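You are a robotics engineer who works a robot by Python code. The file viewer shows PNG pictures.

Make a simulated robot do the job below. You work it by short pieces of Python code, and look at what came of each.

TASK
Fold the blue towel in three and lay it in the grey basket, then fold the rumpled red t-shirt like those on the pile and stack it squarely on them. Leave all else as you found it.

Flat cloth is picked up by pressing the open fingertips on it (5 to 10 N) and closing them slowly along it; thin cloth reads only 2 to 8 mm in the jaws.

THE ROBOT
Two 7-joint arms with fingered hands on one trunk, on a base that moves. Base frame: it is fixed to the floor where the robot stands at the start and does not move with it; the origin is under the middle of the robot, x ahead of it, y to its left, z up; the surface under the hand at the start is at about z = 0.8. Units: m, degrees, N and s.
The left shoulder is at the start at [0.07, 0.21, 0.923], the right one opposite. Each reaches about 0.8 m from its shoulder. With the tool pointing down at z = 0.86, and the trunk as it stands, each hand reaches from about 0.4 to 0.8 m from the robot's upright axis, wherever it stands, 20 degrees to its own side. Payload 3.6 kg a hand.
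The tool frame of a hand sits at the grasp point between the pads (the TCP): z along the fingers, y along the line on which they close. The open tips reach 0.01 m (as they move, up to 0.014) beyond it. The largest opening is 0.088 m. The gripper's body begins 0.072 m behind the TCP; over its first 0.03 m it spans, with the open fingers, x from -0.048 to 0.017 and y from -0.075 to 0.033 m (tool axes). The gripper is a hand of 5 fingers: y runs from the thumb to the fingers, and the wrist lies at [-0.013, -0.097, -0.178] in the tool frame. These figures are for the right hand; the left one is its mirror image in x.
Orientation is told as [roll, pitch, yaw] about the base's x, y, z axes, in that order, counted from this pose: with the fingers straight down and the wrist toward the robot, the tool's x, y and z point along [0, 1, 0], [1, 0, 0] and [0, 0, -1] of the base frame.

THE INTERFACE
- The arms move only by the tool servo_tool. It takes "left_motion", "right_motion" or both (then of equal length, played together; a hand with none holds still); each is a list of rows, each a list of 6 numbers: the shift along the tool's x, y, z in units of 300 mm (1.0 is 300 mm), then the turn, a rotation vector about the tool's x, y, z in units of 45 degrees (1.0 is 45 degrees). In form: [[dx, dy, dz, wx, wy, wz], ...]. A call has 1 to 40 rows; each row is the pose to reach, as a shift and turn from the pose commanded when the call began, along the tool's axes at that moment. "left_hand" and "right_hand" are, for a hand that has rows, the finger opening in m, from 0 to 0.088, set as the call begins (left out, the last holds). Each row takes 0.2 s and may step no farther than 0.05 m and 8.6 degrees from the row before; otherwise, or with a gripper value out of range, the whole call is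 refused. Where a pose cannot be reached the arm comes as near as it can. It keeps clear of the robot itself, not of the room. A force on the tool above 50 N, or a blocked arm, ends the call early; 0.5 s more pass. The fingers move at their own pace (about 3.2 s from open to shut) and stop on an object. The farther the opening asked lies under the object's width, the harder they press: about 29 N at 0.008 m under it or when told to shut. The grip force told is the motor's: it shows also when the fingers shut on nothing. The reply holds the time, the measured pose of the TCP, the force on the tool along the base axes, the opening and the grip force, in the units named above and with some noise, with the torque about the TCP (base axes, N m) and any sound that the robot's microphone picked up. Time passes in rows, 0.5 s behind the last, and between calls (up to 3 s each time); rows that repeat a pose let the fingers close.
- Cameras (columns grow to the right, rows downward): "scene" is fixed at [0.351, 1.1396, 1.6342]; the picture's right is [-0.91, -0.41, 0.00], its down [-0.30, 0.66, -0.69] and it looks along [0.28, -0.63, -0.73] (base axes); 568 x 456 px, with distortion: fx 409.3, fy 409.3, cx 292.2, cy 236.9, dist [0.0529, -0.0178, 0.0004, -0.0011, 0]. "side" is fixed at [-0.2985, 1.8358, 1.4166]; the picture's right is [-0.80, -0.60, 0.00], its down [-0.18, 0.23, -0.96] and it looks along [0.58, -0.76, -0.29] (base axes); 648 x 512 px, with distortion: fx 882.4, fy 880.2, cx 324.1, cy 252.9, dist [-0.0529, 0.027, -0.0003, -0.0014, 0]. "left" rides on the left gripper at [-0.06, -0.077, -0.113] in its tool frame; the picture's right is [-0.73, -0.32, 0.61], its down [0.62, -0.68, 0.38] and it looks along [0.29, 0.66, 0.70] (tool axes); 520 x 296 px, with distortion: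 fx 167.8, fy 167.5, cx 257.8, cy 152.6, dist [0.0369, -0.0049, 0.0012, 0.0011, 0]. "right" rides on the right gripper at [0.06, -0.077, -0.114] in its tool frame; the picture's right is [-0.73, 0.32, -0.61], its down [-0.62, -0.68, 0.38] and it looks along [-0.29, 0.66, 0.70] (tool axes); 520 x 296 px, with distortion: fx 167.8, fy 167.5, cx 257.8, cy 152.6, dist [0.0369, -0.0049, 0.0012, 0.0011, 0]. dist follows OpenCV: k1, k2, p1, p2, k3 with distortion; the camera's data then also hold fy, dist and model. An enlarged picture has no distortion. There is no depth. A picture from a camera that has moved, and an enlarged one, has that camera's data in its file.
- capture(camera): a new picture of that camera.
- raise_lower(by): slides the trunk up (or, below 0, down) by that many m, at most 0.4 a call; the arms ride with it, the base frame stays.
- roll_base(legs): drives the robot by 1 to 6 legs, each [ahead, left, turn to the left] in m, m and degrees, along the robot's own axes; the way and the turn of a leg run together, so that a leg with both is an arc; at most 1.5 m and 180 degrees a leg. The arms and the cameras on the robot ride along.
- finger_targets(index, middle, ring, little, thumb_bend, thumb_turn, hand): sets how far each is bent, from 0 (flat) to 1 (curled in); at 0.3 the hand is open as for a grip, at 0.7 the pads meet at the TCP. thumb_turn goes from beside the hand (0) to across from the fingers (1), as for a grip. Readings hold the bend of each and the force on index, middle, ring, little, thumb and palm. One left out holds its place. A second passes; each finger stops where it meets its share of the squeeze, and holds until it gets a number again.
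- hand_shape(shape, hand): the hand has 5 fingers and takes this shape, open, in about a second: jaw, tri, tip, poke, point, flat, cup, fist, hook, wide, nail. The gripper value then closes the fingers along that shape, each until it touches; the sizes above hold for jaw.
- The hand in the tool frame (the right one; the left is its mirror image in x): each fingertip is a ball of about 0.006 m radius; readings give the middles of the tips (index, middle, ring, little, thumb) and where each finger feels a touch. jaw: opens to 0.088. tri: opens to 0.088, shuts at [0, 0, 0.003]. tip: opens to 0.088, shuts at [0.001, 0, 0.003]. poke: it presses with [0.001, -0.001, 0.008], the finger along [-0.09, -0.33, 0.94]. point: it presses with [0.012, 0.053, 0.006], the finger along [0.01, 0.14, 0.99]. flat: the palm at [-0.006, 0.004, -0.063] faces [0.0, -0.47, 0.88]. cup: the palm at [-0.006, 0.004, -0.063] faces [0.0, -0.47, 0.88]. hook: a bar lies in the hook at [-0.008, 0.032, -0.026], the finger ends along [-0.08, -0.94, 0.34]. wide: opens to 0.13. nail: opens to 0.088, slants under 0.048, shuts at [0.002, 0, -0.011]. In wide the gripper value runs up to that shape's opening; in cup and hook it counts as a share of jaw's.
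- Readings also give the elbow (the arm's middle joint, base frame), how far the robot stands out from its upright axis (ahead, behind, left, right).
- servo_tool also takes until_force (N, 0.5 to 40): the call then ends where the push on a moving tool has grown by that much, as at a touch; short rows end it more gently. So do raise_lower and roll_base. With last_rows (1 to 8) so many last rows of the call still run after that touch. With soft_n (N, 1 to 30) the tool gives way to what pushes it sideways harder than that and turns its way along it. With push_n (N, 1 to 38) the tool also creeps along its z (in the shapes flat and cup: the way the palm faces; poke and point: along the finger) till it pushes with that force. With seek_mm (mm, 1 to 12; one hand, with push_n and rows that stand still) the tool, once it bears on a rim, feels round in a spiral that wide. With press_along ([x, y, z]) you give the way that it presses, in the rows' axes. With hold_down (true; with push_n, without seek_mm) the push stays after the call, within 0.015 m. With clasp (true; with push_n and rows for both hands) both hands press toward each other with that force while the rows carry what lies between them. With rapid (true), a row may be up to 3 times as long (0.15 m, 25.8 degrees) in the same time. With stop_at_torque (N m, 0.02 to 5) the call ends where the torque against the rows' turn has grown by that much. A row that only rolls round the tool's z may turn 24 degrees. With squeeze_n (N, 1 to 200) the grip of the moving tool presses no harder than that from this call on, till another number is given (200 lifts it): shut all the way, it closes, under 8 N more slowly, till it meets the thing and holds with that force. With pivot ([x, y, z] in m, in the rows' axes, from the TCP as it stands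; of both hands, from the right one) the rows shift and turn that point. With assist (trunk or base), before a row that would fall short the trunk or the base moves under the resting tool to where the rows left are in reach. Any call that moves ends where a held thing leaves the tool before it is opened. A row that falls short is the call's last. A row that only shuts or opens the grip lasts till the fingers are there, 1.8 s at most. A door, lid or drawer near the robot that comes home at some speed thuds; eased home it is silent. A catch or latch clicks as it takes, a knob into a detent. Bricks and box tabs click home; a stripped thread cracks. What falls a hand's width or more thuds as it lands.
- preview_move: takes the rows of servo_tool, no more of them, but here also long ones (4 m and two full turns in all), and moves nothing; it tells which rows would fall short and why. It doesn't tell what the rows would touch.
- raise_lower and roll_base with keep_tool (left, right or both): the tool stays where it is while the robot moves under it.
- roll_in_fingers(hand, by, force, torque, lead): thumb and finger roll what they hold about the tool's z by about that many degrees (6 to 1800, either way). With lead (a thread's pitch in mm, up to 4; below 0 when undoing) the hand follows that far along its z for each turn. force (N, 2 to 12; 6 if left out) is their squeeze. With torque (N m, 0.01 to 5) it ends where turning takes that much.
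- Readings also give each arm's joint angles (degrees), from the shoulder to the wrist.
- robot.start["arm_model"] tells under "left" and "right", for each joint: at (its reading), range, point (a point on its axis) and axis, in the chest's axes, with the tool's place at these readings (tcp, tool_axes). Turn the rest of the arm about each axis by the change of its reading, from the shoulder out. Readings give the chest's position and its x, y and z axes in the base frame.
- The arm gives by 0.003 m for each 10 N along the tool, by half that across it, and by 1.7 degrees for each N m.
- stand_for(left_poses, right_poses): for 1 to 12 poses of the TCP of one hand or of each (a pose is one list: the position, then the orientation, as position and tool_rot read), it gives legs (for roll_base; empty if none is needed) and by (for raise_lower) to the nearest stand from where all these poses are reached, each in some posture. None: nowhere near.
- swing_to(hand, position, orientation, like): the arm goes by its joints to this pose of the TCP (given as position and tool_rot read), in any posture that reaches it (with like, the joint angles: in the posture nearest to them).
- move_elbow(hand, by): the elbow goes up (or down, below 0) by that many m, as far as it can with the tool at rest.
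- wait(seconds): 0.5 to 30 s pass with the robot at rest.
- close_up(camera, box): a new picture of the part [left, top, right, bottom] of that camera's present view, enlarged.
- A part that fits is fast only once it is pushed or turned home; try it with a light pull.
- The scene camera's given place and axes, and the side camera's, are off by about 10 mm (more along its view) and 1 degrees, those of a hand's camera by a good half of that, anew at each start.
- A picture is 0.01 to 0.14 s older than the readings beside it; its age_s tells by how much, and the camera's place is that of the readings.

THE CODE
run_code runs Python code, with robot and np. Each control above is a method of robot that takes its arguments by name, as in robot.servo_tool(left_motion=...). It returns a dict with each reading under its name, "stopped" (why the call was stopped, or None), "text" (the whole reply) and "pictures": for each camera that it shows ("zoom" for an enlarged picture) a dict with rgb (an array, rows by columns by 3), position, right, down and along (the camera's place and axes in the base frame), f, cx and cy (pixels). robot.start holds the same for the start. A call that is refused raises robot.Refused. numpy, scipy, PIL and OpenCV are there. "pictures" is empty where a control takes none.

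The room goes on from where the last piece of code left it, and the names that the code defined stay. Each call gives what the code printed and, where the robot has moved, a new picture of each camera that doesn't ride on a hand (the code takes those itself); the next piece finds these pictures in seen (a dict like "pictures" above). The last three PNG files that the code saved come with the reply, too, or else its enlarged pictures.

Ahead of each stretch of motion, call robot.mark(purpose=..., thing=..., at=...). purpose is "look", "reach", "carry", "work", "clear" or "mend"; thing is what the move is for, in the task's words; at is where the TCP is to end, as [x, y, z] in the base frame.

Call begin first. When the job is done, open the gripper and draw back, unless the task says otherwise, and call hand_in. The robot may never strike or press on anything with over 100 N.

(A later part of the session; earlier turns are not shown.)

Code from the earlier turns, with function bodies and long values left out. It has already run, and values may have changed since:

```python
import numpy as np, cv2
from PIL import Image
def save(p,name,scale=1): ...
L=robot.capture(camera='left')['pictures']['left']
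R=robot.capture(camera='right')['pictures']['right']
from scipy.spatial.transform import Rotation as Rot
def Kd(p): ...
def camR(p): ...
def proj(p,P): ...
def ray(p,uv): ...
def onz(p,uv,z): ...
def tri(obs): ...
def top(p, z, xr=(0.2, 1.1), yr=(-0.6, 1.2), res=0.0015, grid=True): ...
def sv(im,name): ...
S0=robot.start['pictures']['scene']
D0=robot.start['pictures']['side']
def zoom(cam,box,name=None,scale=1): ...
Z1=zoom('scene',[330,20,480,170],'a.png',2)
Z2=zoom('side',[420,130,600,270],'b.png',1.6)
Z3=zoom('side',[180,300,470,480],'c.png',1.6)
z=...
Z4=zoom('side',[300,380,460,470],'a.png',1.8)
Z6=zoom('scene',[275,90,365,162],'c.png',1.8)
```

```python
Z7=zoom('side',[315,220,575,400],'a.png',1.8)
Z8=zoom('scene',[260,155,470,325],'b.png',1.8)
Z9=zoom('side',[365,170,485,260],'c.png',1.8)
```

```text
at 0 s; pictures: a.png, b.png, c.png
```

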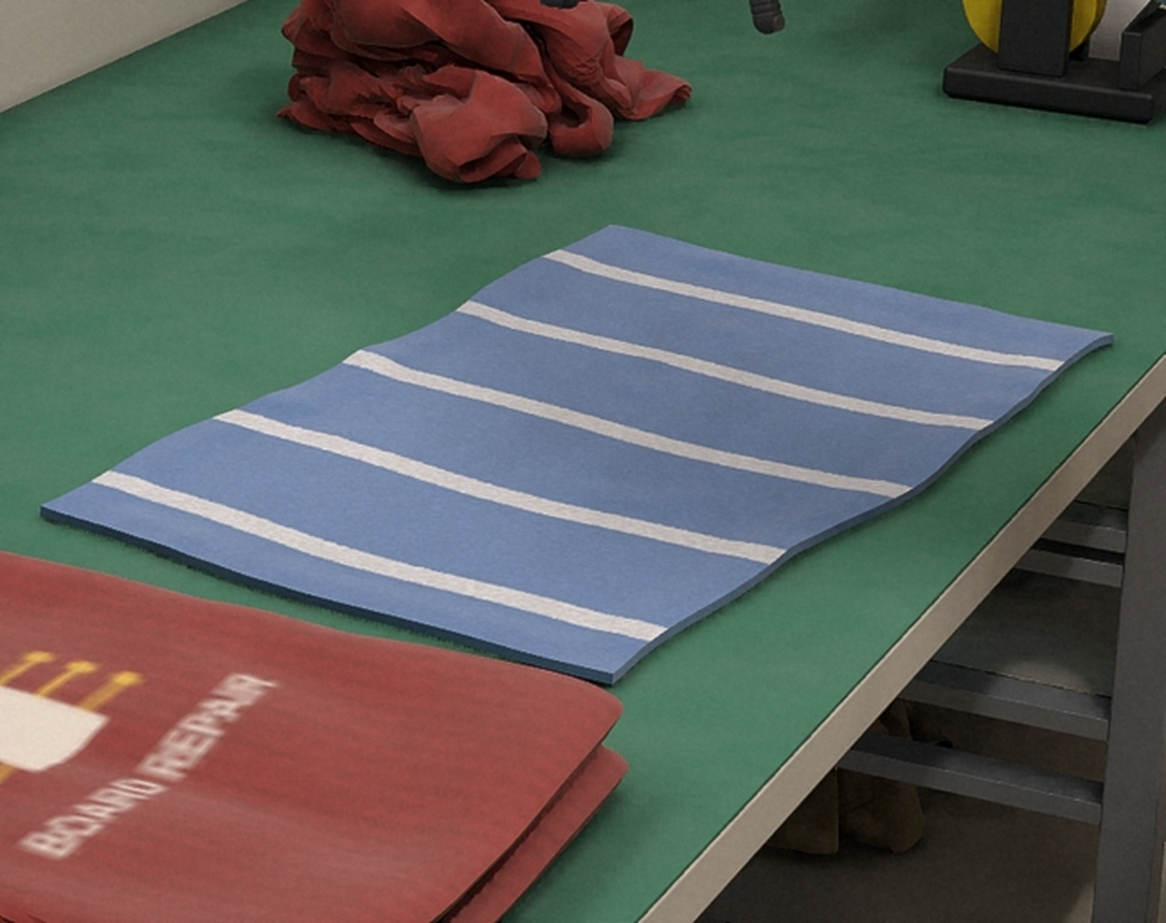

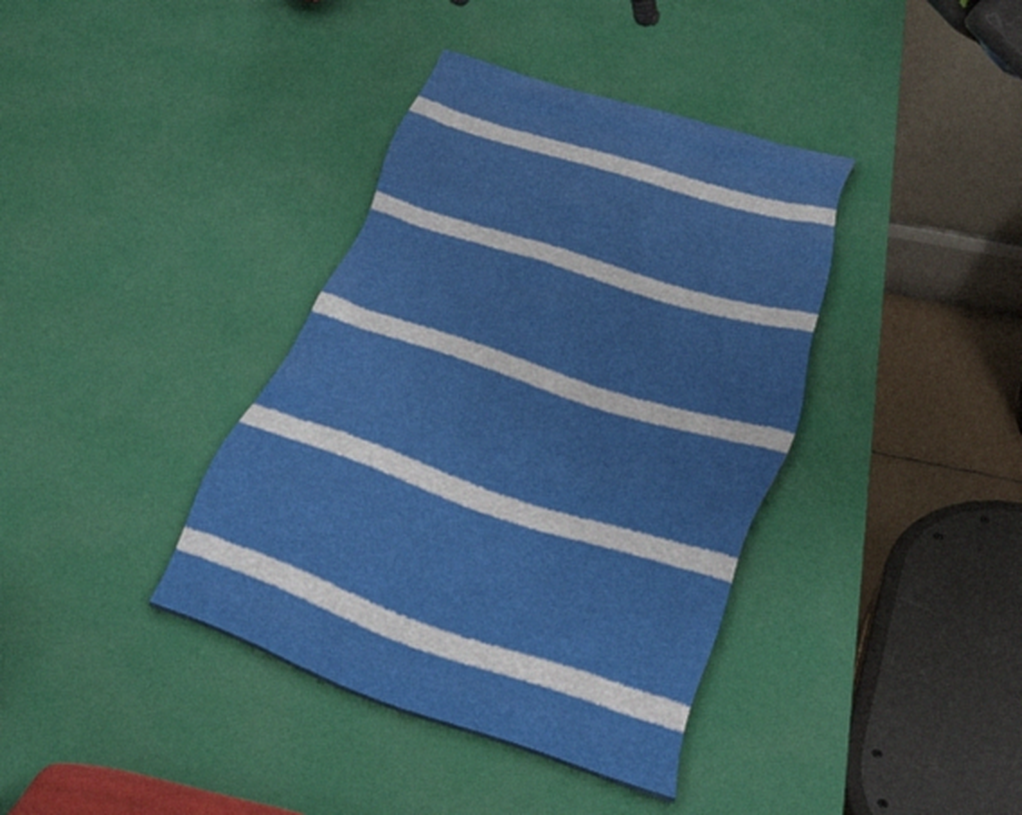

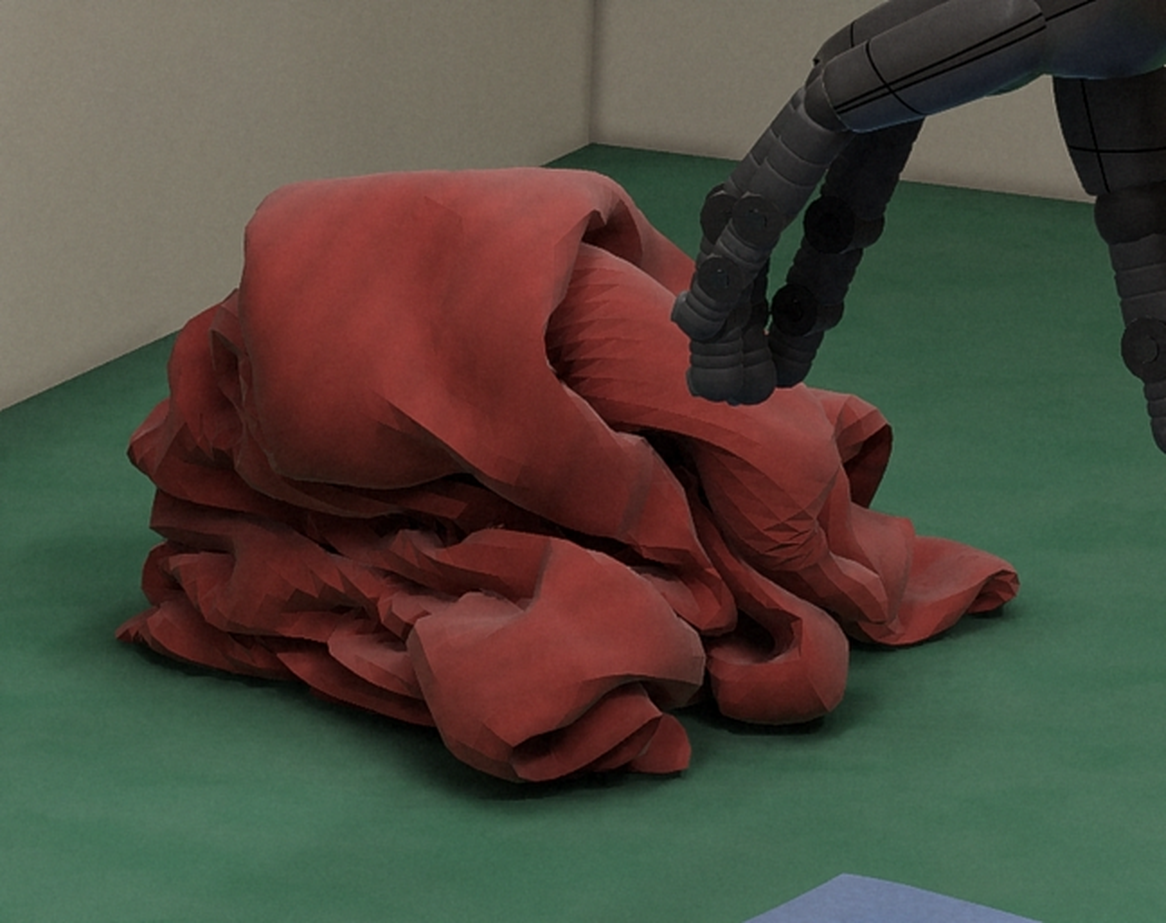

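```python
from scipy.optimize import least_squares
R0=np.array([[0,1,0],[1,0,0],[0,0,-1.]]).T
def Rof(rpy): return Rot.from_euler('xyz',rpy,degrees=True).as_matrix()@R0
def rpyof(Rm): return Rot.from_matrix(Rm@R0.T).as_euler('xyz',degrees=True)
st=robot.start
def tipw(r,h,i): return np.array(r[h+'_position'])+Rof(r[h+'_tool_rot'])@np.array(r[h+'_fingertips'][i])
Z0=z['pictures']['zoom'] if isinstance(z,dict) and 'pictures' in z else None
Z0=zoom('scene',[200,290,440,456])
def px(uv,s): return (np.array(uv,float)+0.5)/s-0.5
obs=[] # (cam, pic, uv, ptname, sigma)
tw7=[(41,508),(613,674),(1113,334),(611,225),(101,478),(658,634),(226,414),(779,555),(352,357),(905,491),(465,307),(988,425),(552,254),(1059,366)]
tw8=[(150,601),(675,798),(854,159),(445,50),(181,539),(686,719),(246,412),(735,570),(318,302),(792,442),(375,200),(816,323),(415,103),(836,217)]
for i,(a,b) in enumerate(zip(tw7,tw8)):
    obs+= [('side',Z7,px(a,1.8),'t%d'%i,1),('scene',Z8,px(b,1.8),'t%d'%i,1)]
for n,uv in [('t3',(719,230)),('t12',(652,279)),('t10',(566,353)),('t4',(375,494)),('t0',(352,512))]:
    obs.append(('left',L,px(uv,2),n,0.8))
obs.append(('right',R,px((99,49),2),'t3',0.8))
for i,(a,b) in enumerate(zip([(266,191),(286,197),(306,203),(232,324),(254,329),(275,336)],[(511,281),(546,289),(583,298),(382,376),(419,384),(456,394)])):
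    obs+=[('scene',Z0,px(a,1),'d%d'%i,1),('side',Z3,px(b,1.6),'d%d'%i,1)]
obs+=[('scene',Z1,px((497,830),2),'Lth',1.5),('side',Z2,px((384,478),1.6),'Lth',3),('scene',Z1,px((759,346),2),'Rth',1.5)]
obs+=[('scene',Z6,px((139,518),1.8),'s1',3),('side',Z9,px((115,636),1.8),'s1',3),('scene',Z6,px((850,345),1.8),'s2',4),('side',Z9,px((1018,580),1.8),'s2',4)]
obs+=[('scene',S0,(64,407),'tc',1),('side',D0,(27,364),'tc',1)]
obs+=[('scene',S0,(300,57),'tw',1),('side',Z9,px((592,143),1.8),'tw',4)]
known={'Lth':tipw(st,'left',4),'Rth':tipw(st,'right',4)}
cams=['scene','side','left','right']
def corr(p,c):
    q=dict(p); Rm=camR(p); 
    Rn=Rot.from_rotvec(np.radians(c[3:])).as_matrix()@Rm  # in camera frame
    q['position']=np.array(p['position'])+Rm.T@c[:3]
    q['right'],q['down'],q['along']=Rn
    return q
def bundle(obs,known,flat=lambda n:n[0]=='t' and n[1].isdigit(),extra=None):
    names=sorted({o[3] for o in obs}-set(known))
    P0=[tri([(o[1],o[2]) for o in obs if o[3]==n])[0] for n in names]
    x0=np.r_[np.zeros(24),np.ravel(P0),0.805]
    def f(x):
        C=dict(zip(cams,x[:24].reshape(4,6))); P=dict(zip(names,x[24:-1].reshape(-1,3))); P.update(known)
        r=[]
        for c,p,uv,n,s in obs: r+=list((proj(corr(p,C[c]),P[n])[0]-uv)/s)
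        for c in cams:
            k=1 if c in('scene','side') else 0.6
            r+=list(C[c]/(k*np.array([.008,.008,.015,.8,.8,.8])))
        for n in names:
            if flat(n): r.append((P[n][2]-x[-1])/0.003)
        for n in ('tc','tw'): r.append((P[n][2]-x[-1]+0.007)/0.003)
        if extra: r+=extra(P,x[-1])
        return np.array(r)
    s=least_squares(f,x0,loss='soft_l1')
    return dict(zip(cams,s.x[:24].reshape(4,6))),dict(zip(names,s.x[24:-1].reshape(-1,3))),s
CC,PP,s=bundle(obs,known)
np.set_printoptions(precision=4,suppress=True,linewidth=150)
for k,v in CC.items():print(k,v)
for k,v in PP.items():print(k,v)
print(s.x[-1],np.round(s.fun,1))
```

```text
scene [-0.005   0.0014  0.0015  0.1984  0.1262 -1.2711]
side [ 0.0018  0.0019 -0.0011 -0.0193 -0.6569  0.1107]
left [-0.      0.0014  0.0046  0.1423  0.0561  0.0714]
right [ 0.0009 -0.0012  0.0008 -0.045  -0.0553 -0.0953]
d0 [0.4909 0.7597 0.8349]
d1 [0.4724 0.7581 0.8352]
d2 [0.4539 0.7558 0.8347]
d3 [0.4733 0.877  0.8359]
d4 [0.4557 0.8737 0.836 ]
d5 [0.438  0.8717 0.8355]
s1 [ 0.8956 -0.022   0.8001]
s2 [ 0.7138 -0.1892  0.8096]
t0 [0.6254 0.5746 0.8046]
t1 [0.3447 0.5861 0.8062]
t10 [0.621  0.229  0.8044]
t11 [0.3442 0.2348 0.8053]
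t12 [0.6293 0.1266 0.8044]
t13 [0.351  0.1361 0.805 ]
t2 [0.35   0.0732 0.8039]
t3 [0.6289 0.0633 0.8043]
t4 [0.6265 0.5294 0.8042]
t5 [0.3503 0.539  0.8053]
t6 [0.6285 0.4293 0.8044]
t7 [0.3482 0.4375 0.8064]
t8 [0.6221 0.3312 0.806 ]
t9 [0.3387 0.335  0.8056]
tc [0.9153 1.031  0.7984]
tw [ 1.1086 -0.6442  0.7987]
0.8050764154674431 [ 0.1 -0.1 -0.2  0.  -0.   0.1  0.  -0.1 -0.3 -0.   0.4 -0.1  0.4  0.1 -0.2 -0.  -0.2 -0.   0.3 -0.  -0.   0.   0.  -0.  -0.5  0.   0.6 -0.2 -0.1
  0.2  0.1 -0.2  0.1  0.1 -0.1 -0.   0.1 -0.  -0.2  0.1 -0.4 -0.2  0.4  0.1 -0.   0.   0.  -0.   0.  -0.2 -0.1  0.1  0.3 -0.2 -0.4  0.3 -0.3 -0.1
  0.1  0.1  0.3  0.1 -0.1 -0.1  0.1  0.1  0.  -0.1 -0.7  0.2  0.6 -0.1 -0.3  0.1  0.3 -0.1  0.5 -0.2 -0.4  0.1 -0.2  0.1  0.2 -0.  -0.3  0.1  0.2
 -0.   0.5 -0.2 -0.4  0.1 -0.1  0.1 -0.2  0.1  0.1 -0.  -0.1  0.   0.1 -0.   0.1 -0.1 -0.1  0.1  0.  -0.  -0.1  0.1 -0.6 -0.   0.3  0.2 -0.6  0.2
  0.1  0.2  0.2 -1.6  0.2  0.2 -0.1 -0.  -0.8  0.1 -0.   0.3  0.5  0.3  0.1  0.1  0.2 -0.2  0.1 -0.1 -0.1 -0.2 -0.1  0.4 -0.2  0.1 -0.2 -0.  -0.4
 -0.3 -0.3  0.1 -0.2  0.4  0.3  0.2  0.1  0.2]
at 0 s; pictures: 014_zoom.png
```

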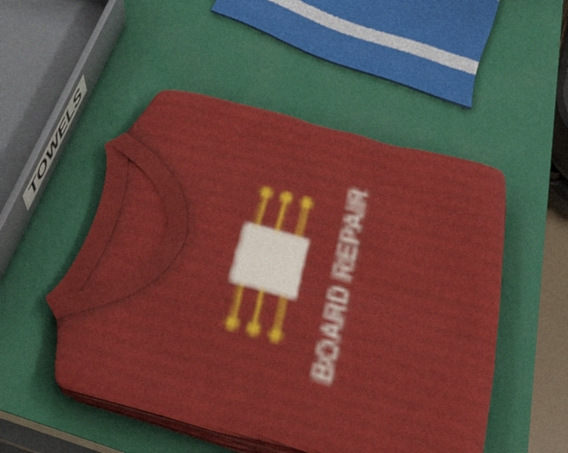

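```python
def cap(cam): return corr(robot.capture(camera=cam)['pictures'][cam],CC[cam])
def zoom(cam,box,name=None,scale=1):
    z=robot.close_up(camera=cam,box=[int(b) for b in box])['pictures']['zoom']
    if name: save(z,name,scale)
    return corr(z,CC[cam])
S=corr(S0,CC['scene']);D=corr(D0,CC['side'])
c=lambda p,n:corr(p,CC[n])
print('table near-left corner',onz(c(Z4,'side'),px((725,826),1.8),0.799))
print('table front edge',onz(S,[(425,455),(440,250),(446,150)],0.799))
print('table back edge',onz(S,[(64,407),(176,241),(300,57)],0.799))
print('basket rim')
for a,b in [((165,242),(180,265)),((253,263),(278,284)),((183,412),(152,349)),((66,373),(42,319))]: print(tri([(S,a),(D,b)]))
sv(top(S,0.835,xr=(0.2,0.8),yr=(0.5,1.1),res=0.001),'a.png')
sv(top(c(Z3,'side'),0.835,xr=(0.2,0.8),yr=(0.5,1.1),res=0.001),'b.png')
Zs=zoom('side',[0,0,648,200],'c.png',1.8)
```

```text
table near-left corner [[0.2231 0.9528 0.799 ]]
table front edge [[ 0.2369  0.8387  0.799 ]
 [ 0.2956  0.3219  0.799 ]
 [ 0.3565 -0.1457  0.799 ]]
table back edge [[ 0.9149  1.0311  0.799 ]
 [ 0.9712  0.5674  0.799 ]
 [ 1.1057 -0.6439  0.799 ]]
basket rim
(array([0.9463, 0.6301, 0.8676]), [array([-1.1,  0.3]), array([1.3, 0.1])])
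(array([0.7065, 0.6087, 0.8712]), [array([-1.1,  0.4]), array([ 1.3, -0.2])])
(array([0.6646, 0.9684, 0.8699]), [array([-2.2,  0.7]), array([2.4, 0.2])])
(array([0.9161, 0.9903, 0.8673]), [array([-1. ,  0.2]), array([0.9, 0.2])])
at 0 s; pictures: a.png, b.png, c.png
```

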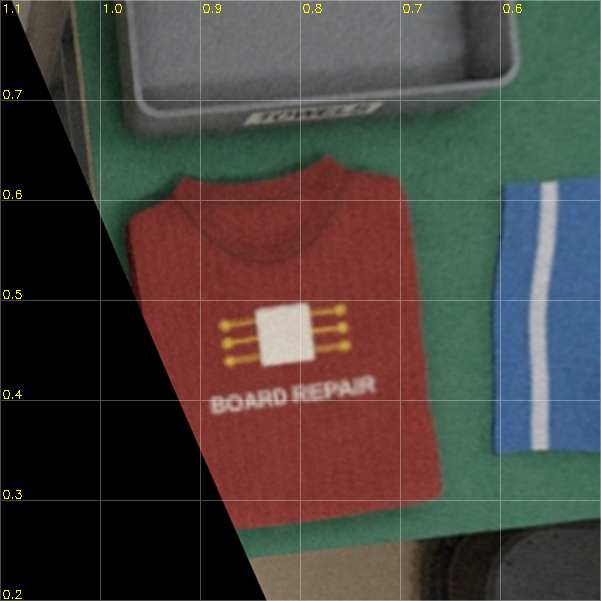

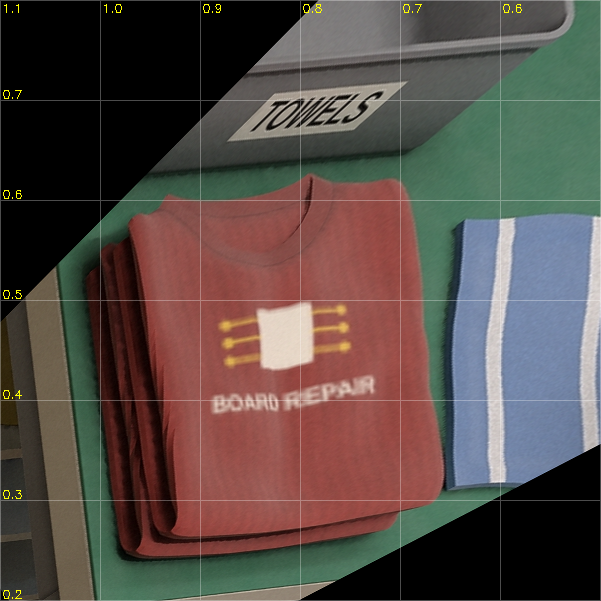

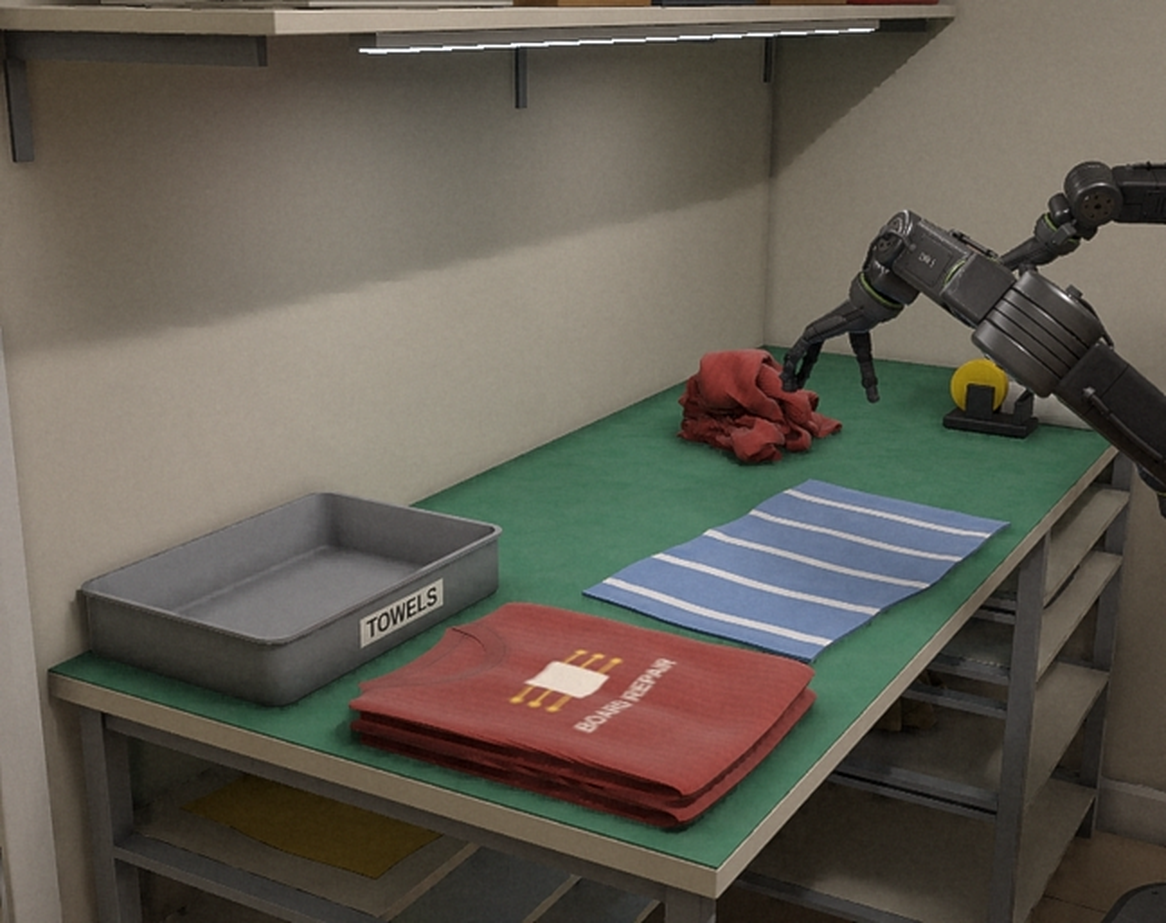

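```python
print('shelf corner',tri([(S,(92,236)),(Zs,px((275,33),1.8))]))
TA=np.radians(6.7); U=np.array([np.cos(TA),np.sin(TA),0]); V=np.array([-np.sin(TA),np.cos(TA),0]); TO=np.array([0.334,0,0])
def T2W(u,v,z): return TO+U*u+V*v+np.array([0,0,z])
def W2T(p): p=np.array(p)-TO; return np.stack([p@U,p@V,p[...,2]],-1)
print(W2T([[0.2231,0.9528,.8],[0.2956,0.3219,.8],[0.3565,-0.1457,.8],[0.9149,1.031,.8],[1.1057,-0.6439,.8]]))
AM=robot.start['arm_model']
def rotm(a,t):
    x,y,z=a;c=np.cos(t);s=np.sin(t);C=1-c
    return np.array([[c+x*x*C,x*y*C-z*s,x*z*C+y*s],[y*x*C+z*s,c+y*y*C,y*z*C-x*s],[z*x*C-y*s,z*y*C+x*s,c+z*z*C]])
MD={h:dict(at=np.array(AM[h]['at']),pt=np.array(AM[h]['point']),ax=np.array(AM[h]['axis'])/np.linalg.norm(AM[h]['axis'],axis=1)[:,None],rg=np.array(AM[h]['range']),tcp=np.array(AM[h]['tcp']),R=np.array(AM[h]['tool_axes']).T) for h in('left','right')}
def fk(h,q):
    m=MD[h];Rm=np.eye(3);t=np.zeros(3);pts=[];axs=[]
    for i in range(7):
        p=Rm@m['pt'][i]+t;a=Rm@m['ax'][i];pts.append(p);axs.append(a)
        Ri=rotm(a,np.radians(q[i]-m['at'][i]));Rm=Ri@Rm;t=Ri@(t-p)+p
    return Rm@m['tcp']+t,Rm@m['R'],np.array(pts),np.array(axs)
for h in MD:
    p,Rm,pts,axs=fk(h,np.zeros(7));print(h,p,'\n',pts,'\n',axs,'\n',Rm)
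Zb=zoom('scene',[410,220,568,410],'a.png',1.6)
Zb2=zoom('side',[440,260,648,512],'b.png',1.6)
```

```text
shelf corner (array([0.6044, 0.9939, 1.3862]), [array([-0.1,  0. ]), array([0., 0.])])
[[ 0.001   0.9592  0.8   ]
 [-0.0006  0.3242  0.8   ]
 [ 0.0053 -0.1473  0.8   ]
 [ 0.6972  0.9562  0.8   ]
 [ 0.6913 -0.7295  0.8   ]]
left [ 0.0401  0.198  -0.7981] 
 [[ 0.0679  0.1425  0.0003]
 [ 0.0679  0.2104  0.0003]
 [ 0.0681  0.2105 -0.0918]
 [ 0.0978  0.2105 -0.3064]
 [ 0.0689  0.2105 -0.3996]
 [ 0.0694  0.2105 -0.5976]
 [ 0.0695  0.2105 -0.6527]] 
 [[ 0.     -1.      0.0001]
 [ 1.      0.      0.0024]
 [-0.0024  0.0001  1.    ]
 [ 0.     -1.     -0.    ]
 [-0.0024 -0.0001  1.    ]
 [ 0.     -1.     -0.    ]
 [-0.0023  0.      1.    ]] 
 [[ 0.   0.8 -0.6]
 [ 1.   0.   0. ]
 [ 0.  -0.6 -0.8]]
right [ 0.0401 -0.1976 -0.7981] 
 [[ 0.0679 -0.1422  0.0003]
 [ 0.0679 -0.2102  0.0003]
 [ 0.068  -0.2103 -0.0917]
 [ 0.0977 -0.2103 -0.3064]
 [ 0.0688 -0.2102 -0.3997]
 [ 0.0693 -0.2102 -0.5977]
 [ 0.0693 -0.2102 -0.6527]] 
 [[ 0.     -1.      0.0001]
 [-1.     -0.     -0.0023]
 [ 0.0023 -0.0001 -1.    ]
 [ 0.0001 -1.      0.0001]
 [ 0.0023 -0.0001 -1.    ]
 [ 0.0002 -1.      0.    ]
 [ 0.0024 -0.0001 -1.    ]] 
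 [[-0.0003  0.8001 -0.5999]
 [ 1.      0.0002 -0.0002]
 [-0.0001 -0.5999 -0.8001]]
at 0 s; pictures: a.png, b.png
```

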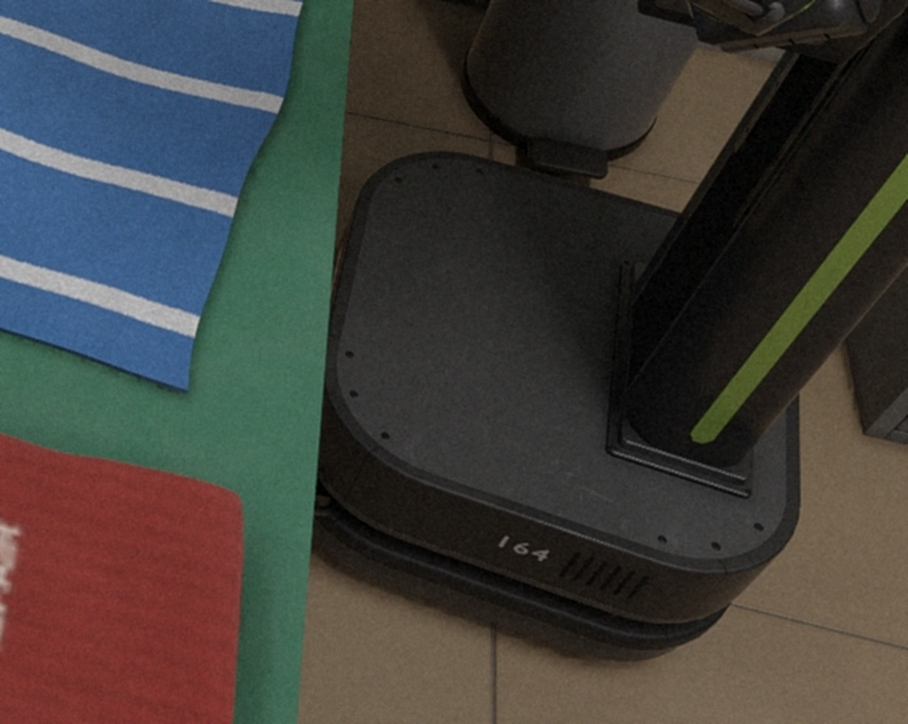

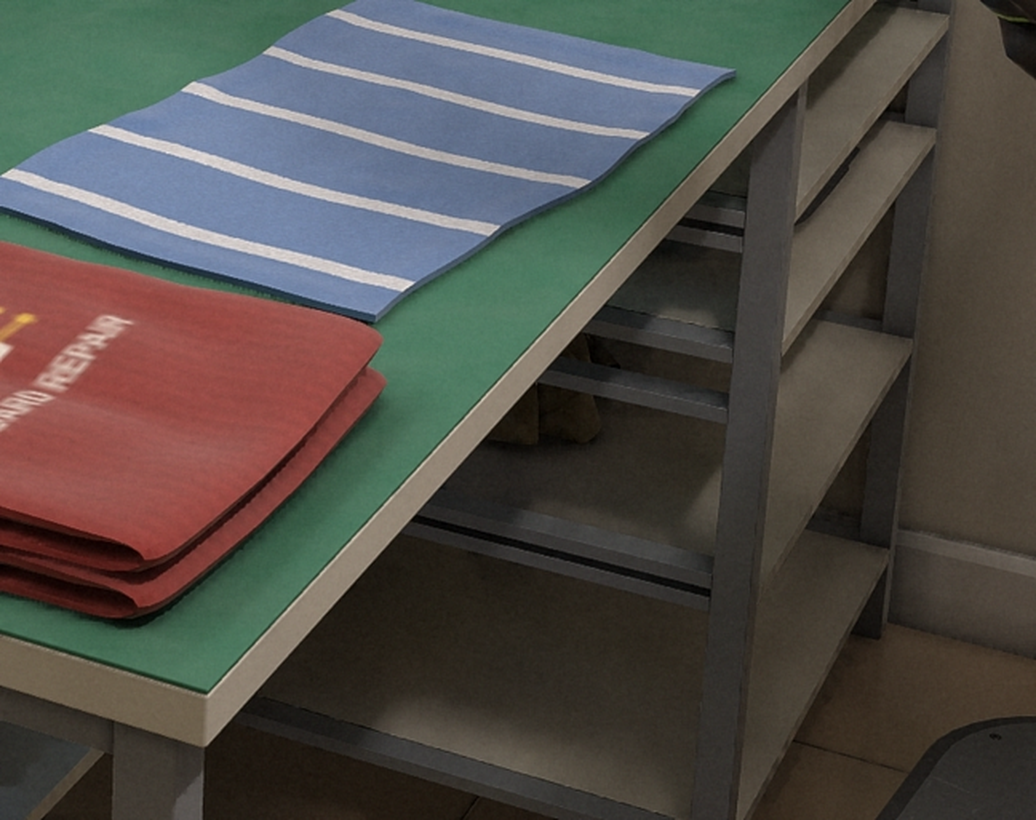

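```python
Zb3=zoom('side',[0,350,420,512],'a.png',1.8)
def onu(p,uv,u):
    v=ray(p,uv); t=(u-(p['position']-TO)@U)/(v@U); return W2T(p['position']+v*t[:,None])
print('leg (u=0.02)',onu(Zb2,[px((773,200),1.6),px((735,810),1.6),px((880,636),1.6),px((950,15),1.6),px((205,790),1.6)],0.02))
print('leg foot',W2T(onz(Zb2,[px((880,636),1.6)],0.0)))
print('base screw',tri([(Zb,px((399,180),1.6)),(Zb2,px((995,737),1.6))]))
sv(top(Zb,0.24,xr=(-0.5,0.5),yr=(-0.8,0.5),res=0.0015),'b.png')
sv(top(S,0.0,xr=(-0.6,0.5),yr=(-1,0.9),res=0.002),'c.png')
```

```text
leg (u=0.02) [[ 0.02   -0.0547  0.6687]
 [ 0.02   -0.1236  0.1237]
 [ 0.02   -0.6899 -0.0025]
 [ 0.02   -0.6933  0.634 ]
 [ 0.02    0.9153  0.7234]]
leg foot [[ 0.0192 -0.6854  0.    ]]
base screw (array([ 0.1844, -0.1482,  0.2452]), [array([-0.3,  0.1]), array([ 0.2, -0.1])])
at 0 s; pictures: a.png, b.png, c.png
```

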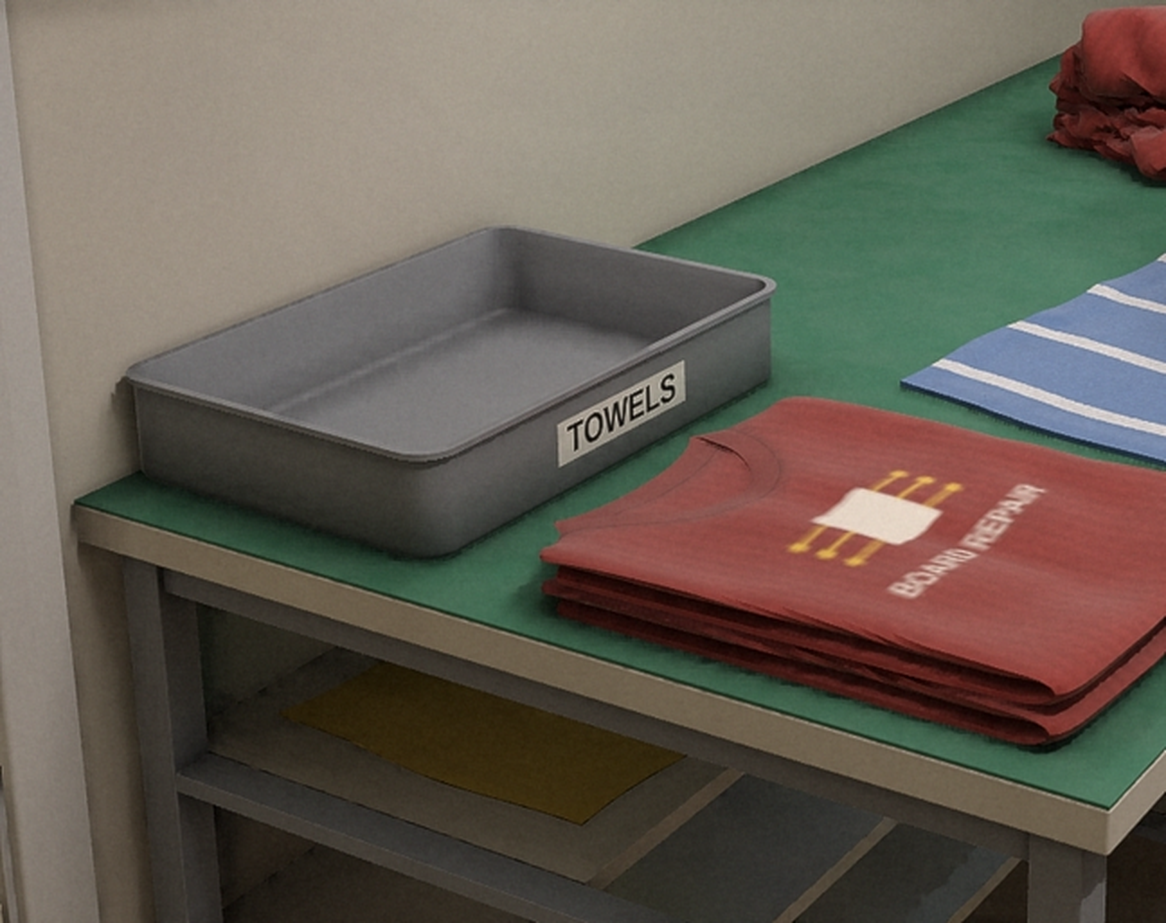

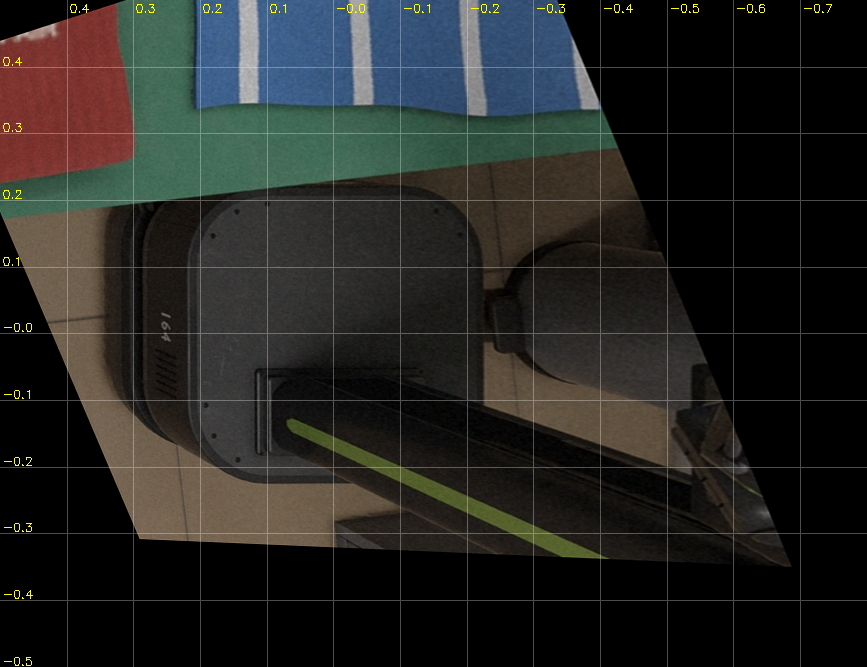

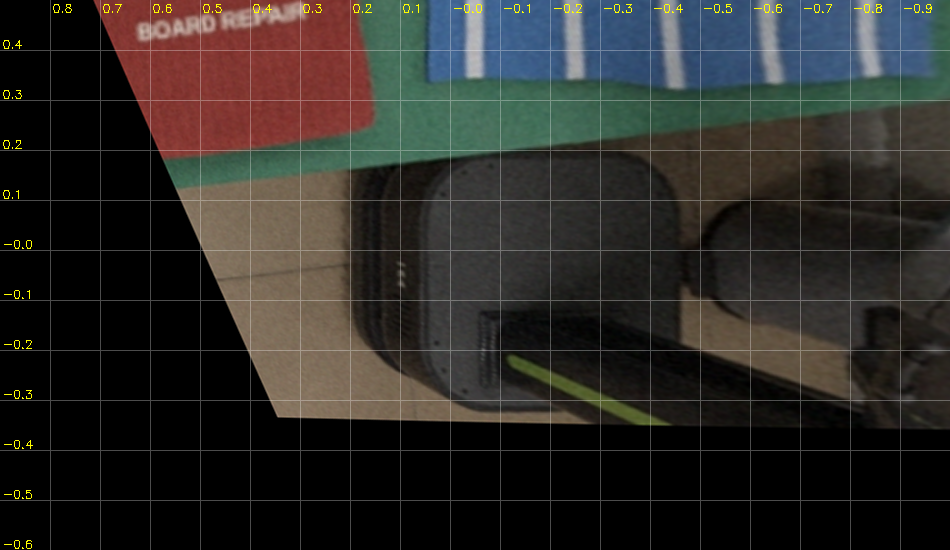

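```python
SH=np.array([0.0679,0.2103,0.0]); E0=np.array([0.0291,0,-0.3067]); W0=np.array([0.0,0,-0.598])
RT0=np.array([[0,.8,-.6],[1,0,0],[0,-.6,-.8]]); 
WT={'left':np.array([0.0125,-0.0968,-0.178]),'right':np.array([-0.0125,-0.0968,-0.178])}
RG=MD['left']['rg']; MY=np.diag([1,-1,1.]); MX=np.diag([-1,1,1.])
def Ry(t): c,s=np.cos(t),np.sin(t); return np.array([[c,0,s],[0,1,0],[-s,0,c]])
def Rz(t): c,s=np.cos(t),np.sin(t); return np.array([[c,-s,0],[s,c,0],[0,0,1]])
_q4=np.radians(np.linspace(11,150,600)); _d=np.array([np.linalg.norm(E0+Ry(-t)@(W0-E0)) for t in _q4])
PSI=np.radians(np.arange(-180,180,5.))
def ikall(h,p,Rm):
    """p,Rm in chest frame -> all solutions (n,7), elbow (n,3), psi, branch"""
    if h=='right': p=MY@p; Rm=MY@Rm@MX
    w=p+Rm@WT['left']-SH; d=np.linalg.norm(w)
    if d>_d[0] or d<_d[-1]: return None
    q4=np.interp(-d,-_d,_q4); w0=E0+Ry(-q4)@(W0-E0)
    a0=w0/d; e0=E0-(E0@a0)*a0; e0/=np.linalg.norm(e0); B0=np.c_[a0,e0,np.cross(a0,e0)]
    a=w/d; dn=np.array([0,0,-1.])+a[2]*a; dn/=np.linalg.norm(dn); out=np.cross(dn,a); 
    out=-out if False else out
    e=np.cos(PSI)[:,None]*dn-np.sin(PSI)[:,None]*np.cross(dn,a)   # psi>0: elbow outward
    B=np.stack([np.tile(a,(len(PSI),1)),e,np.cross(a,e)],-1); Rs=B@B0.T
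    # Rs=Ry(-q1)Rx(q2)Rz(q3)
    q2=np.arcsin(np.clip(-Rs[:,1,2],-1,1)); q1=-np.arctan2(Rs[:,0,2],Rs[:,2,2]); q3=np.arctan2(Rs[:,1,0],Rs[:,1,1])
    Rw=np.transpose(Rs@Ry(-q4),(0,2,1))@Rm@RT0.T
    # Rw=Rz(q5)Ry(-q6)Rz(q7)
    b=np.arccos(np.clip(Rw[:,2,2],-1,1)); q5=np.arctan2(Rw[:,1,2],Rw[:,0,2]); q7=np.arctan2(Rw[:,2,1],-Rw[:,2,0])
    sols=[];wr=lambda x:(x+np.pi)%(2*np.pi)-np.pi
    for sb in(0,1):
        s=(q1,q2,q3) if sb==0 else (wr(q1+np.pi),np.pi-q2,wr(q3+np.pi))
        for wb in(0,1):
            t=(q5,-b,q7) if wb==0 else (wr(q5+np.pi),b,wr(q7+np.pi))
            sols.append(np.degrees(np.c_[s[0],s[1],s[2],np.full(len(PSI),q4),t[0],t[1],t[2]]))
    el=Rs@E0+SH
    if h=='right': el=el@MY
    return np.array(sols),el
def marg(Q): 
    m=np.minimum(Q-RG[:,0],RG[:,1]-Q); m[...,3]=np.minimum(Q[...,3]-14,144-Q[...,3]); return m.min(-1)
for h in MD:
    Q,el=ikall(h,MD[h]['tcp'],MD[h]['R']); d=np.abs(Q-MD[h]['at']).max(-1); i=np.unravel_index(d.argmin(),d.shape); print(h,i,np.degrees(PSI[i[1]]),Q[i],el[i[1]])
def tochest(base,p,Rm):
    x,y,th,z=base; Rb=Rz(np.radians(th)); return Rb.T@(np.array(p)-[x,y,z]),Rb.T@Rm
def feas(h,base,p,Rm,zmin=0.9):
    r=ikall(h,*tochest(base,p,Rm))
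    if r is None: return None
    Q,el=r; m=marg(Q); m[:,el[:,2]+base[3]<zmin]=-99
    m[:,(np.abs(el[:,1])<0.2)&(el[:,0]<0.2)]=-99
    return m,Q,el
def rep(h,base,p,rpy):
    f=feas(h,base,p,Rof(rpy))
    if f is None: return 'out'
    m,Q,el=f; s=''
    for b in range(4):
        ok=np.degrees(PSI[m[b]>3])
        if len(ok): s+=' b%d[%d..%d]m%d'%(b,ok.min(),ok.max(),m[b].max())
    return s+' q4=%d'%Q[0,0,3]
for zc in(0.923,1.05,1.15,1.25):
    base=(0.03,0.32,0,zc);print('z',zc)
    for h,x,yaw,ys in[('right',0.595,90,(0.08,0.41)),('left',0.38,-90,(0.08,0.41)),('left',0.595,-90,(0.565,0.24)),('right',0.38,90,(0.565,0.24))]:
        for y in ys: print('  ',h,x,y,rep(h,base,[x,y,0.81],[0,0,yaw]))
```

```text
left (np.int64(0), np.int64(58)) 110.0 [ 143.3545   45.1993 -119.2966  100.8178   98.4598  -70.862    51.2581] [0.2191 0.41   0.1793]
right (np.int64(2), np.int64(60)) 119.99999999999999 [-13.8072 134.8349  33.5267 103.2486 113.0756 -60.5625  38.4531] [ 0.1458 -0.4165  0.2153]
z 0.923
   right 0.595 0.08  b0[105..119]m7 b1[105..130]m9 b2[119..119]m5 b3[119..130]m5 q4=67
   right 0.595 0.41  b0[70..130]m21 b1[70..150]m25 q4=57
   left 0.38 0.08  b0[75..145]m17 b1[140..160]m9 q4=89
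   left 0.38 0.41  b0[80..125]m13 b1[80..125]m13 b2[100..130]m13 b3[100..135]m13 q4=130
   left 0.595 0.565  b0[105..119]m7 b1[105..130]m8 b2[119..119]m5 b3[119..130]m5 q4=67
   left 0.595 0.24  b0[70..130]m21 b1[70..150]m25 q4=59
   right 0.38 0.565  b0[75..145]m16 b1[140..155]m8 q4=88
   right 0.38 0.24  b0[80..130]m13 b1[80..130]m13 b2[105..130]m13 b3[105..135]m13 q4=130
z 1.05
   right 0.595 0.08  b0[85..125]m17 b1[85..130]m18 q4=67
   right 0.595 0.41  b0[50..130]m28 b1[50..145]m28 q4=57
   left 0.38 0.08  b0[55..140]m17 q4=89
   left 0.38 0.41  b0[65..125]m13 b1[65..125]m13 b2[119..130]m9 b3[119..130]m9 q4=130
   left 0.595 0.565  b0[85..125]m17 b1[85..130]m18 q4=67
   left 0.595 0.24  b0[50..130]m29 b1[50..145]m29 q4=59
   right 0.38 0.565  b0[55..140]m16 q4=88
   right 0.38 0.24  b0[65..125]m13 b1[65..125]m13 b2[119..130]m8 b3[119..130]m8 q4=130
z 1.15
   right 0.595 0.08  b0[70..125]m20 b1[70..135]m23 q4=58
   right 0.595 0.41  b0[20..125]m24 b1[20..140]m24 q4=46
   left 0.38 0.08  b0[20..125]m16 b1[20..125]m8 q4=82
   left 0.38 0.41  b0[50..125]m21 b1[50..125]m21 q4=122
   left 0.595 0.565  b0[70..125]m20 b1[70..135]m23 q4=58
   left 0.595 0.24  b0[25..125]m26 b1[25..140]m26 q4=48
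   right 0.38 0.565  b0[20..125]m15 b1[20..125]m8 q4=81
   right 0.38 0.24  b0[50..125]m21 b1[50..125]m20 q4=122
z 1.25
   right 0.595 0.08  b0[-135..125]m19 b1[-135..145]m21 q4=35
   right 0.595 0.41 out
   left 0.38 0.08  b0[14..115]m13 b1[14..65]m12 q4=67
   left 0.38 0.41  b0[35..125]m35 b1[35..125]m33 q4=108
   left 0.595 0.565  b0[-135..125]m18 b1[-135..145]m20 q4=34
   left 0.595 0.24 out
   right 0.38 0.565  b0[14..110]m12 b1[14..65]m12 q4=66
   right 0.38 0.24  b0[35..125]m35 b1[35..125]m31 q4=108
at 0 s; pictures: none, as the robot has not moved
```

```python
from scipy.interpolate import PchipInterpolator, CubicSpline
from scipy.spatial.transform import Slerp
last=robot.start
def upd(r,show=True):
    global last
    last=r
    if show: stat(r)
    return r
def stat(r=None):
    r=r or last
    print('t=%.1f'%r['time'],'stopped:',r['stopped'],'base',r['robot x, y, heading'],'chest z',r['chest position'][2])
    for h in('left','right'):
        print(' ',h[0],np.array(r[h+'_position']),r[h+'_tool_rot'],'F',r[h+'_ft_force'],'op',r[h+'_opening'],'g',r[h+'_finger_force'],r[h+'_finger forces'],'q',np.round(r[h+'_joint angles']).astype(int).tolist(),'el',r[h+'_elbow'])
    ex=[l for l in r['text'].split('\n') if l.split(':')[0] not in r or l.split(':')[0] not in robot.start]
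    if ex: print('  >>',' | '.join(ex))
def pose(h,r=None):
    r=r or last; return np.array(r[h+'_position'],float),Rof(r[h+'_tool_rot'])
def basenow(): 
    b=last['robot x, y, heading']; return (b[0]+0.004,b[1],b[2],last['chest position'][2])
def torows(h,poses):
    p0,Rc=pose(h); rows=[]
    for p,Rm in poses:
        rows.append([float(x) for x in np.r_[Rc.T@(p-p0)/0.3,Rot.from_matrix(Rc.T@Rm).as_rotvec()/(np.pi/4)]])
    return rows
def keypath(h,keys,ts=None,start=None):
    """keys: [(pos,rpy or None)], returns f(s); the turn is interpolated in rpy"""
    p0,Rc=start or pose(h); P=[p0];A=[rpyof(Rc)]
    for p,a in keys:
        P.append(np.array(p,float)); 
        a=A[-1] if a is None else (rpyof(a) if np.ndim(a)==2 else np.array(a,float))
        A.append(A[-1]+(a-A[-1]+180)%360-180)
    P=np.array(P);A=np.array(A)
    if ts is None:
        d=np.maximum(np.linalg.norm(np.diff(P,axis=0),axis=1),np.linalg.norm(np.diff(A,axis=0),axis=1)/172)+1e-4
        ts=np.r_[0,np.cumsum(d)]/d.sum()
    else: ts=np.r_[0,ts]/ts[-1]
    fp=PchipInterpolator(ts,P);fa=PchipInterpolator(ts,A)
    return lambda s:(fp(s),Rof(fa(s)))
def sample(fs,step=0.04,dang=7.5,nmin=1,ease=True):
    ss=np.linspace(0,1,201); cost=np.zeros(200)
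    for f in fs.values():
        ps=[f(s) for s in ss]
        dp=np.linalg.norm(np.diff([p for p,_ in ps],axis=0),axis=1)/step
        Rs=Rot.from_matrix([r for _,r in ps]); da=np.degrees((Rs[:-1].inv()*Rs[1:]).magnitude())/dang
        cost=np.maximum(cost,np.maximum(dp,da))
    cum=np.r_[0,np.cumsum(cost+1e-9)]; tot=cum[-1]
    n=max(nmin,int(np.ceil(tot+(1 if ease and tot>2 else 0))))
    w=np.ones(n)
    if ease and n>3: w[0]=w[-1]=0.5
    sk=np.interp(np.cumsum(w)/w.sum()*tot,cum,ss)
    return {h:[f(s) for s in sk] for h,f in fs.items()}
def run(poses,hold=0,preview=False,show=True,**kw):
    a={h+'_motion':torows(h,ps+[ps[-1]]*hold) for h,ps in poses.items()}
    if preview:
        r=robot.preview_move(**a); print(len(list(a.values())[0]),'rows:',r['text']); return r
    return upd(robot.servo_tool(**a,**kw),show)
def go(left=None,right=None,step=0.04,dang=7.5,nmin=1,ts=None,**kw):
    fs={h:keypath(h,k,ts) for h,k in(('left',left),('right',right)) if k is not None}
    return run(sample(fs,step,dang,nmin),**kw)
def leg(x,y,th):
    b=last['robot x, y, heading']; dth=th-b[2]; a=np.radians(b[2]+dth/2)
    d=Rz(-a)[:2,:2]@np.array([x-b[0],y-b[1]])/np.sinc(np.radians(dth)/2/np.pi)
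    return [float(d[0]),float(d[1]),float(dth)]
def bestq(h,base,p,rpy,psi,b=0):
    m,Q,el=feas(h,base,p,Rof(rpy)); i=np.argmin(np.abs(np.degrees(PSI)-psi)); return Q[b,i],el[i],m[b,i]
bp=T2W(-0.27,0.345,0);print(bp)
base=(bp[0],bp[1],6.7,1.113)
for h,x,yaw,ys in[('right',0.595,90,(0.08,0.39)),('left',0.38,-90,(0.08,0.39)),('left',0.595,-90,(0.565,0.25)),('right',0.38,90,(0.575,0.25))]:
    for y in ys: print('  ',h,x,y,rep(h,base,[x,y,0.81],[0,0,yaw]))
for psi in(60,75,90):print(bestq('right',base,[0.595,0.08,0.9],[0,0,70],psi))
print(leg(*base[:3]))
```

```text
[0.0256 0.3111 0.    ]
   right 0.595 0.08  b0[75..125]m22 b1[75..130]m24 q4=70
   right 0.595 0.39  b0[40..130]m37 b1[40..140]m37 q4=64
   left 0.38 0.08  b0[29..115]m10 b1[29..50]m7 q4=80
   left 0.38 0.39  b0[55..130]m24 b1[55..130]m20 q4=119
   left 0.595 0.565  b0[80..125]m14 b1[80..140]m16 q4=48
   left 0.595 0.25  b0[29..125]m17 b1[29..140]m17 q4=39
   right 0.38 0.575  b0[35..140]m20 b1[90..140]m11 q4=86
   right 0.38 0.25  b0[55..119]m13 b1[55..105]m13 b2[135..135]m3 b3[135..135]m3 q4=130
(array([ 48.715 ,  53.8281, -34.3371,  86.8918,  90.6012, -80.7231, -43.7946]), array([ 0.2297, -0.4482, -0.1101]), np.float64(0.2769097685409747))
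(array([ 62.0351,  60.9132, -56.7376,  86.8918, 101.5792, -70.2418, -44.9481]), array([ 0.2259, -0.4665, -0.0658]), np.float64(10.758153549340463))
(array([ 82.7951,  64.1449, -86.3534,  86.8918, 113.7474, -60.195 , -48.4663]), array([ 0.2268, -0.4736, -0.0182]), np.float64(20.805045526501267))
[0.045887657629646736, 0.31024012031804576, 6.6000000000000005]
at 0 s; pictures: none, as the robot has not moved
```

```python
robot.mark(purpose='reach',thing='blue towel',at=[0.595,0.076,0.81])
upd(robot.raise_lower(by=0.19))
upd(robot.roll_base(legs=[leg(0.03,0.32,6.7)]))
```

```text
t=2.8 stopped: None base [-0.0018, -0.0011, 0.1] chest z 1.1127
  l [0.5321 0.1991 1.1559] [0.0, 0.2, 0.0] F [0.1, 0.4, -0.1] op 0.0876 g 0.0 [0.0, 0.1, 0.1, 0.0, 0.0, 0.0] q [145, 44, -122, 101, 100, -69, 51] el [0.218, 0.4071, 1.299]
  r [ 0.5033 -0.2639  1.1735] [0.0, 0.1, 0.0] F [0.3, 0.1, -0.5] op 0.0876 g 0.0 [0.0, 0.1, 0.1, 0.0, 0.0, 0.0] q [-14, 135, 33, 104, 113, -60, 38] el [0.147, -0.415, 1.33]
t=5.4 stopped: None base [0.0309, 0.3228, 6.9] chest z 1.1125
  l [0.536  0.5845 1.1569] [0.0, 0.2, 6.8] F [-0.1, 0.1, -0.2] op 0.0876 g 0.0 [0.0, 0.0, 0.1, 0.1, 0.1, 0.0] q [145, 44, -122, 101, 100, -69, 51] el [0.199, 0.752, 1.299]
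  r [0.5621 0.1213 1.1744] [0.0, 0.1, 6.8] F [0.3, 0.0, -0.2] op 0.0876 g 0.1 [0.0, 0.0, 0.0, 0.1, 0.0, 0.0] q [-14, 135, 33, 103, 114, -60, 38] el [0.226, -0.072, 1.33]
at 5 s; pictures: scene, side
```

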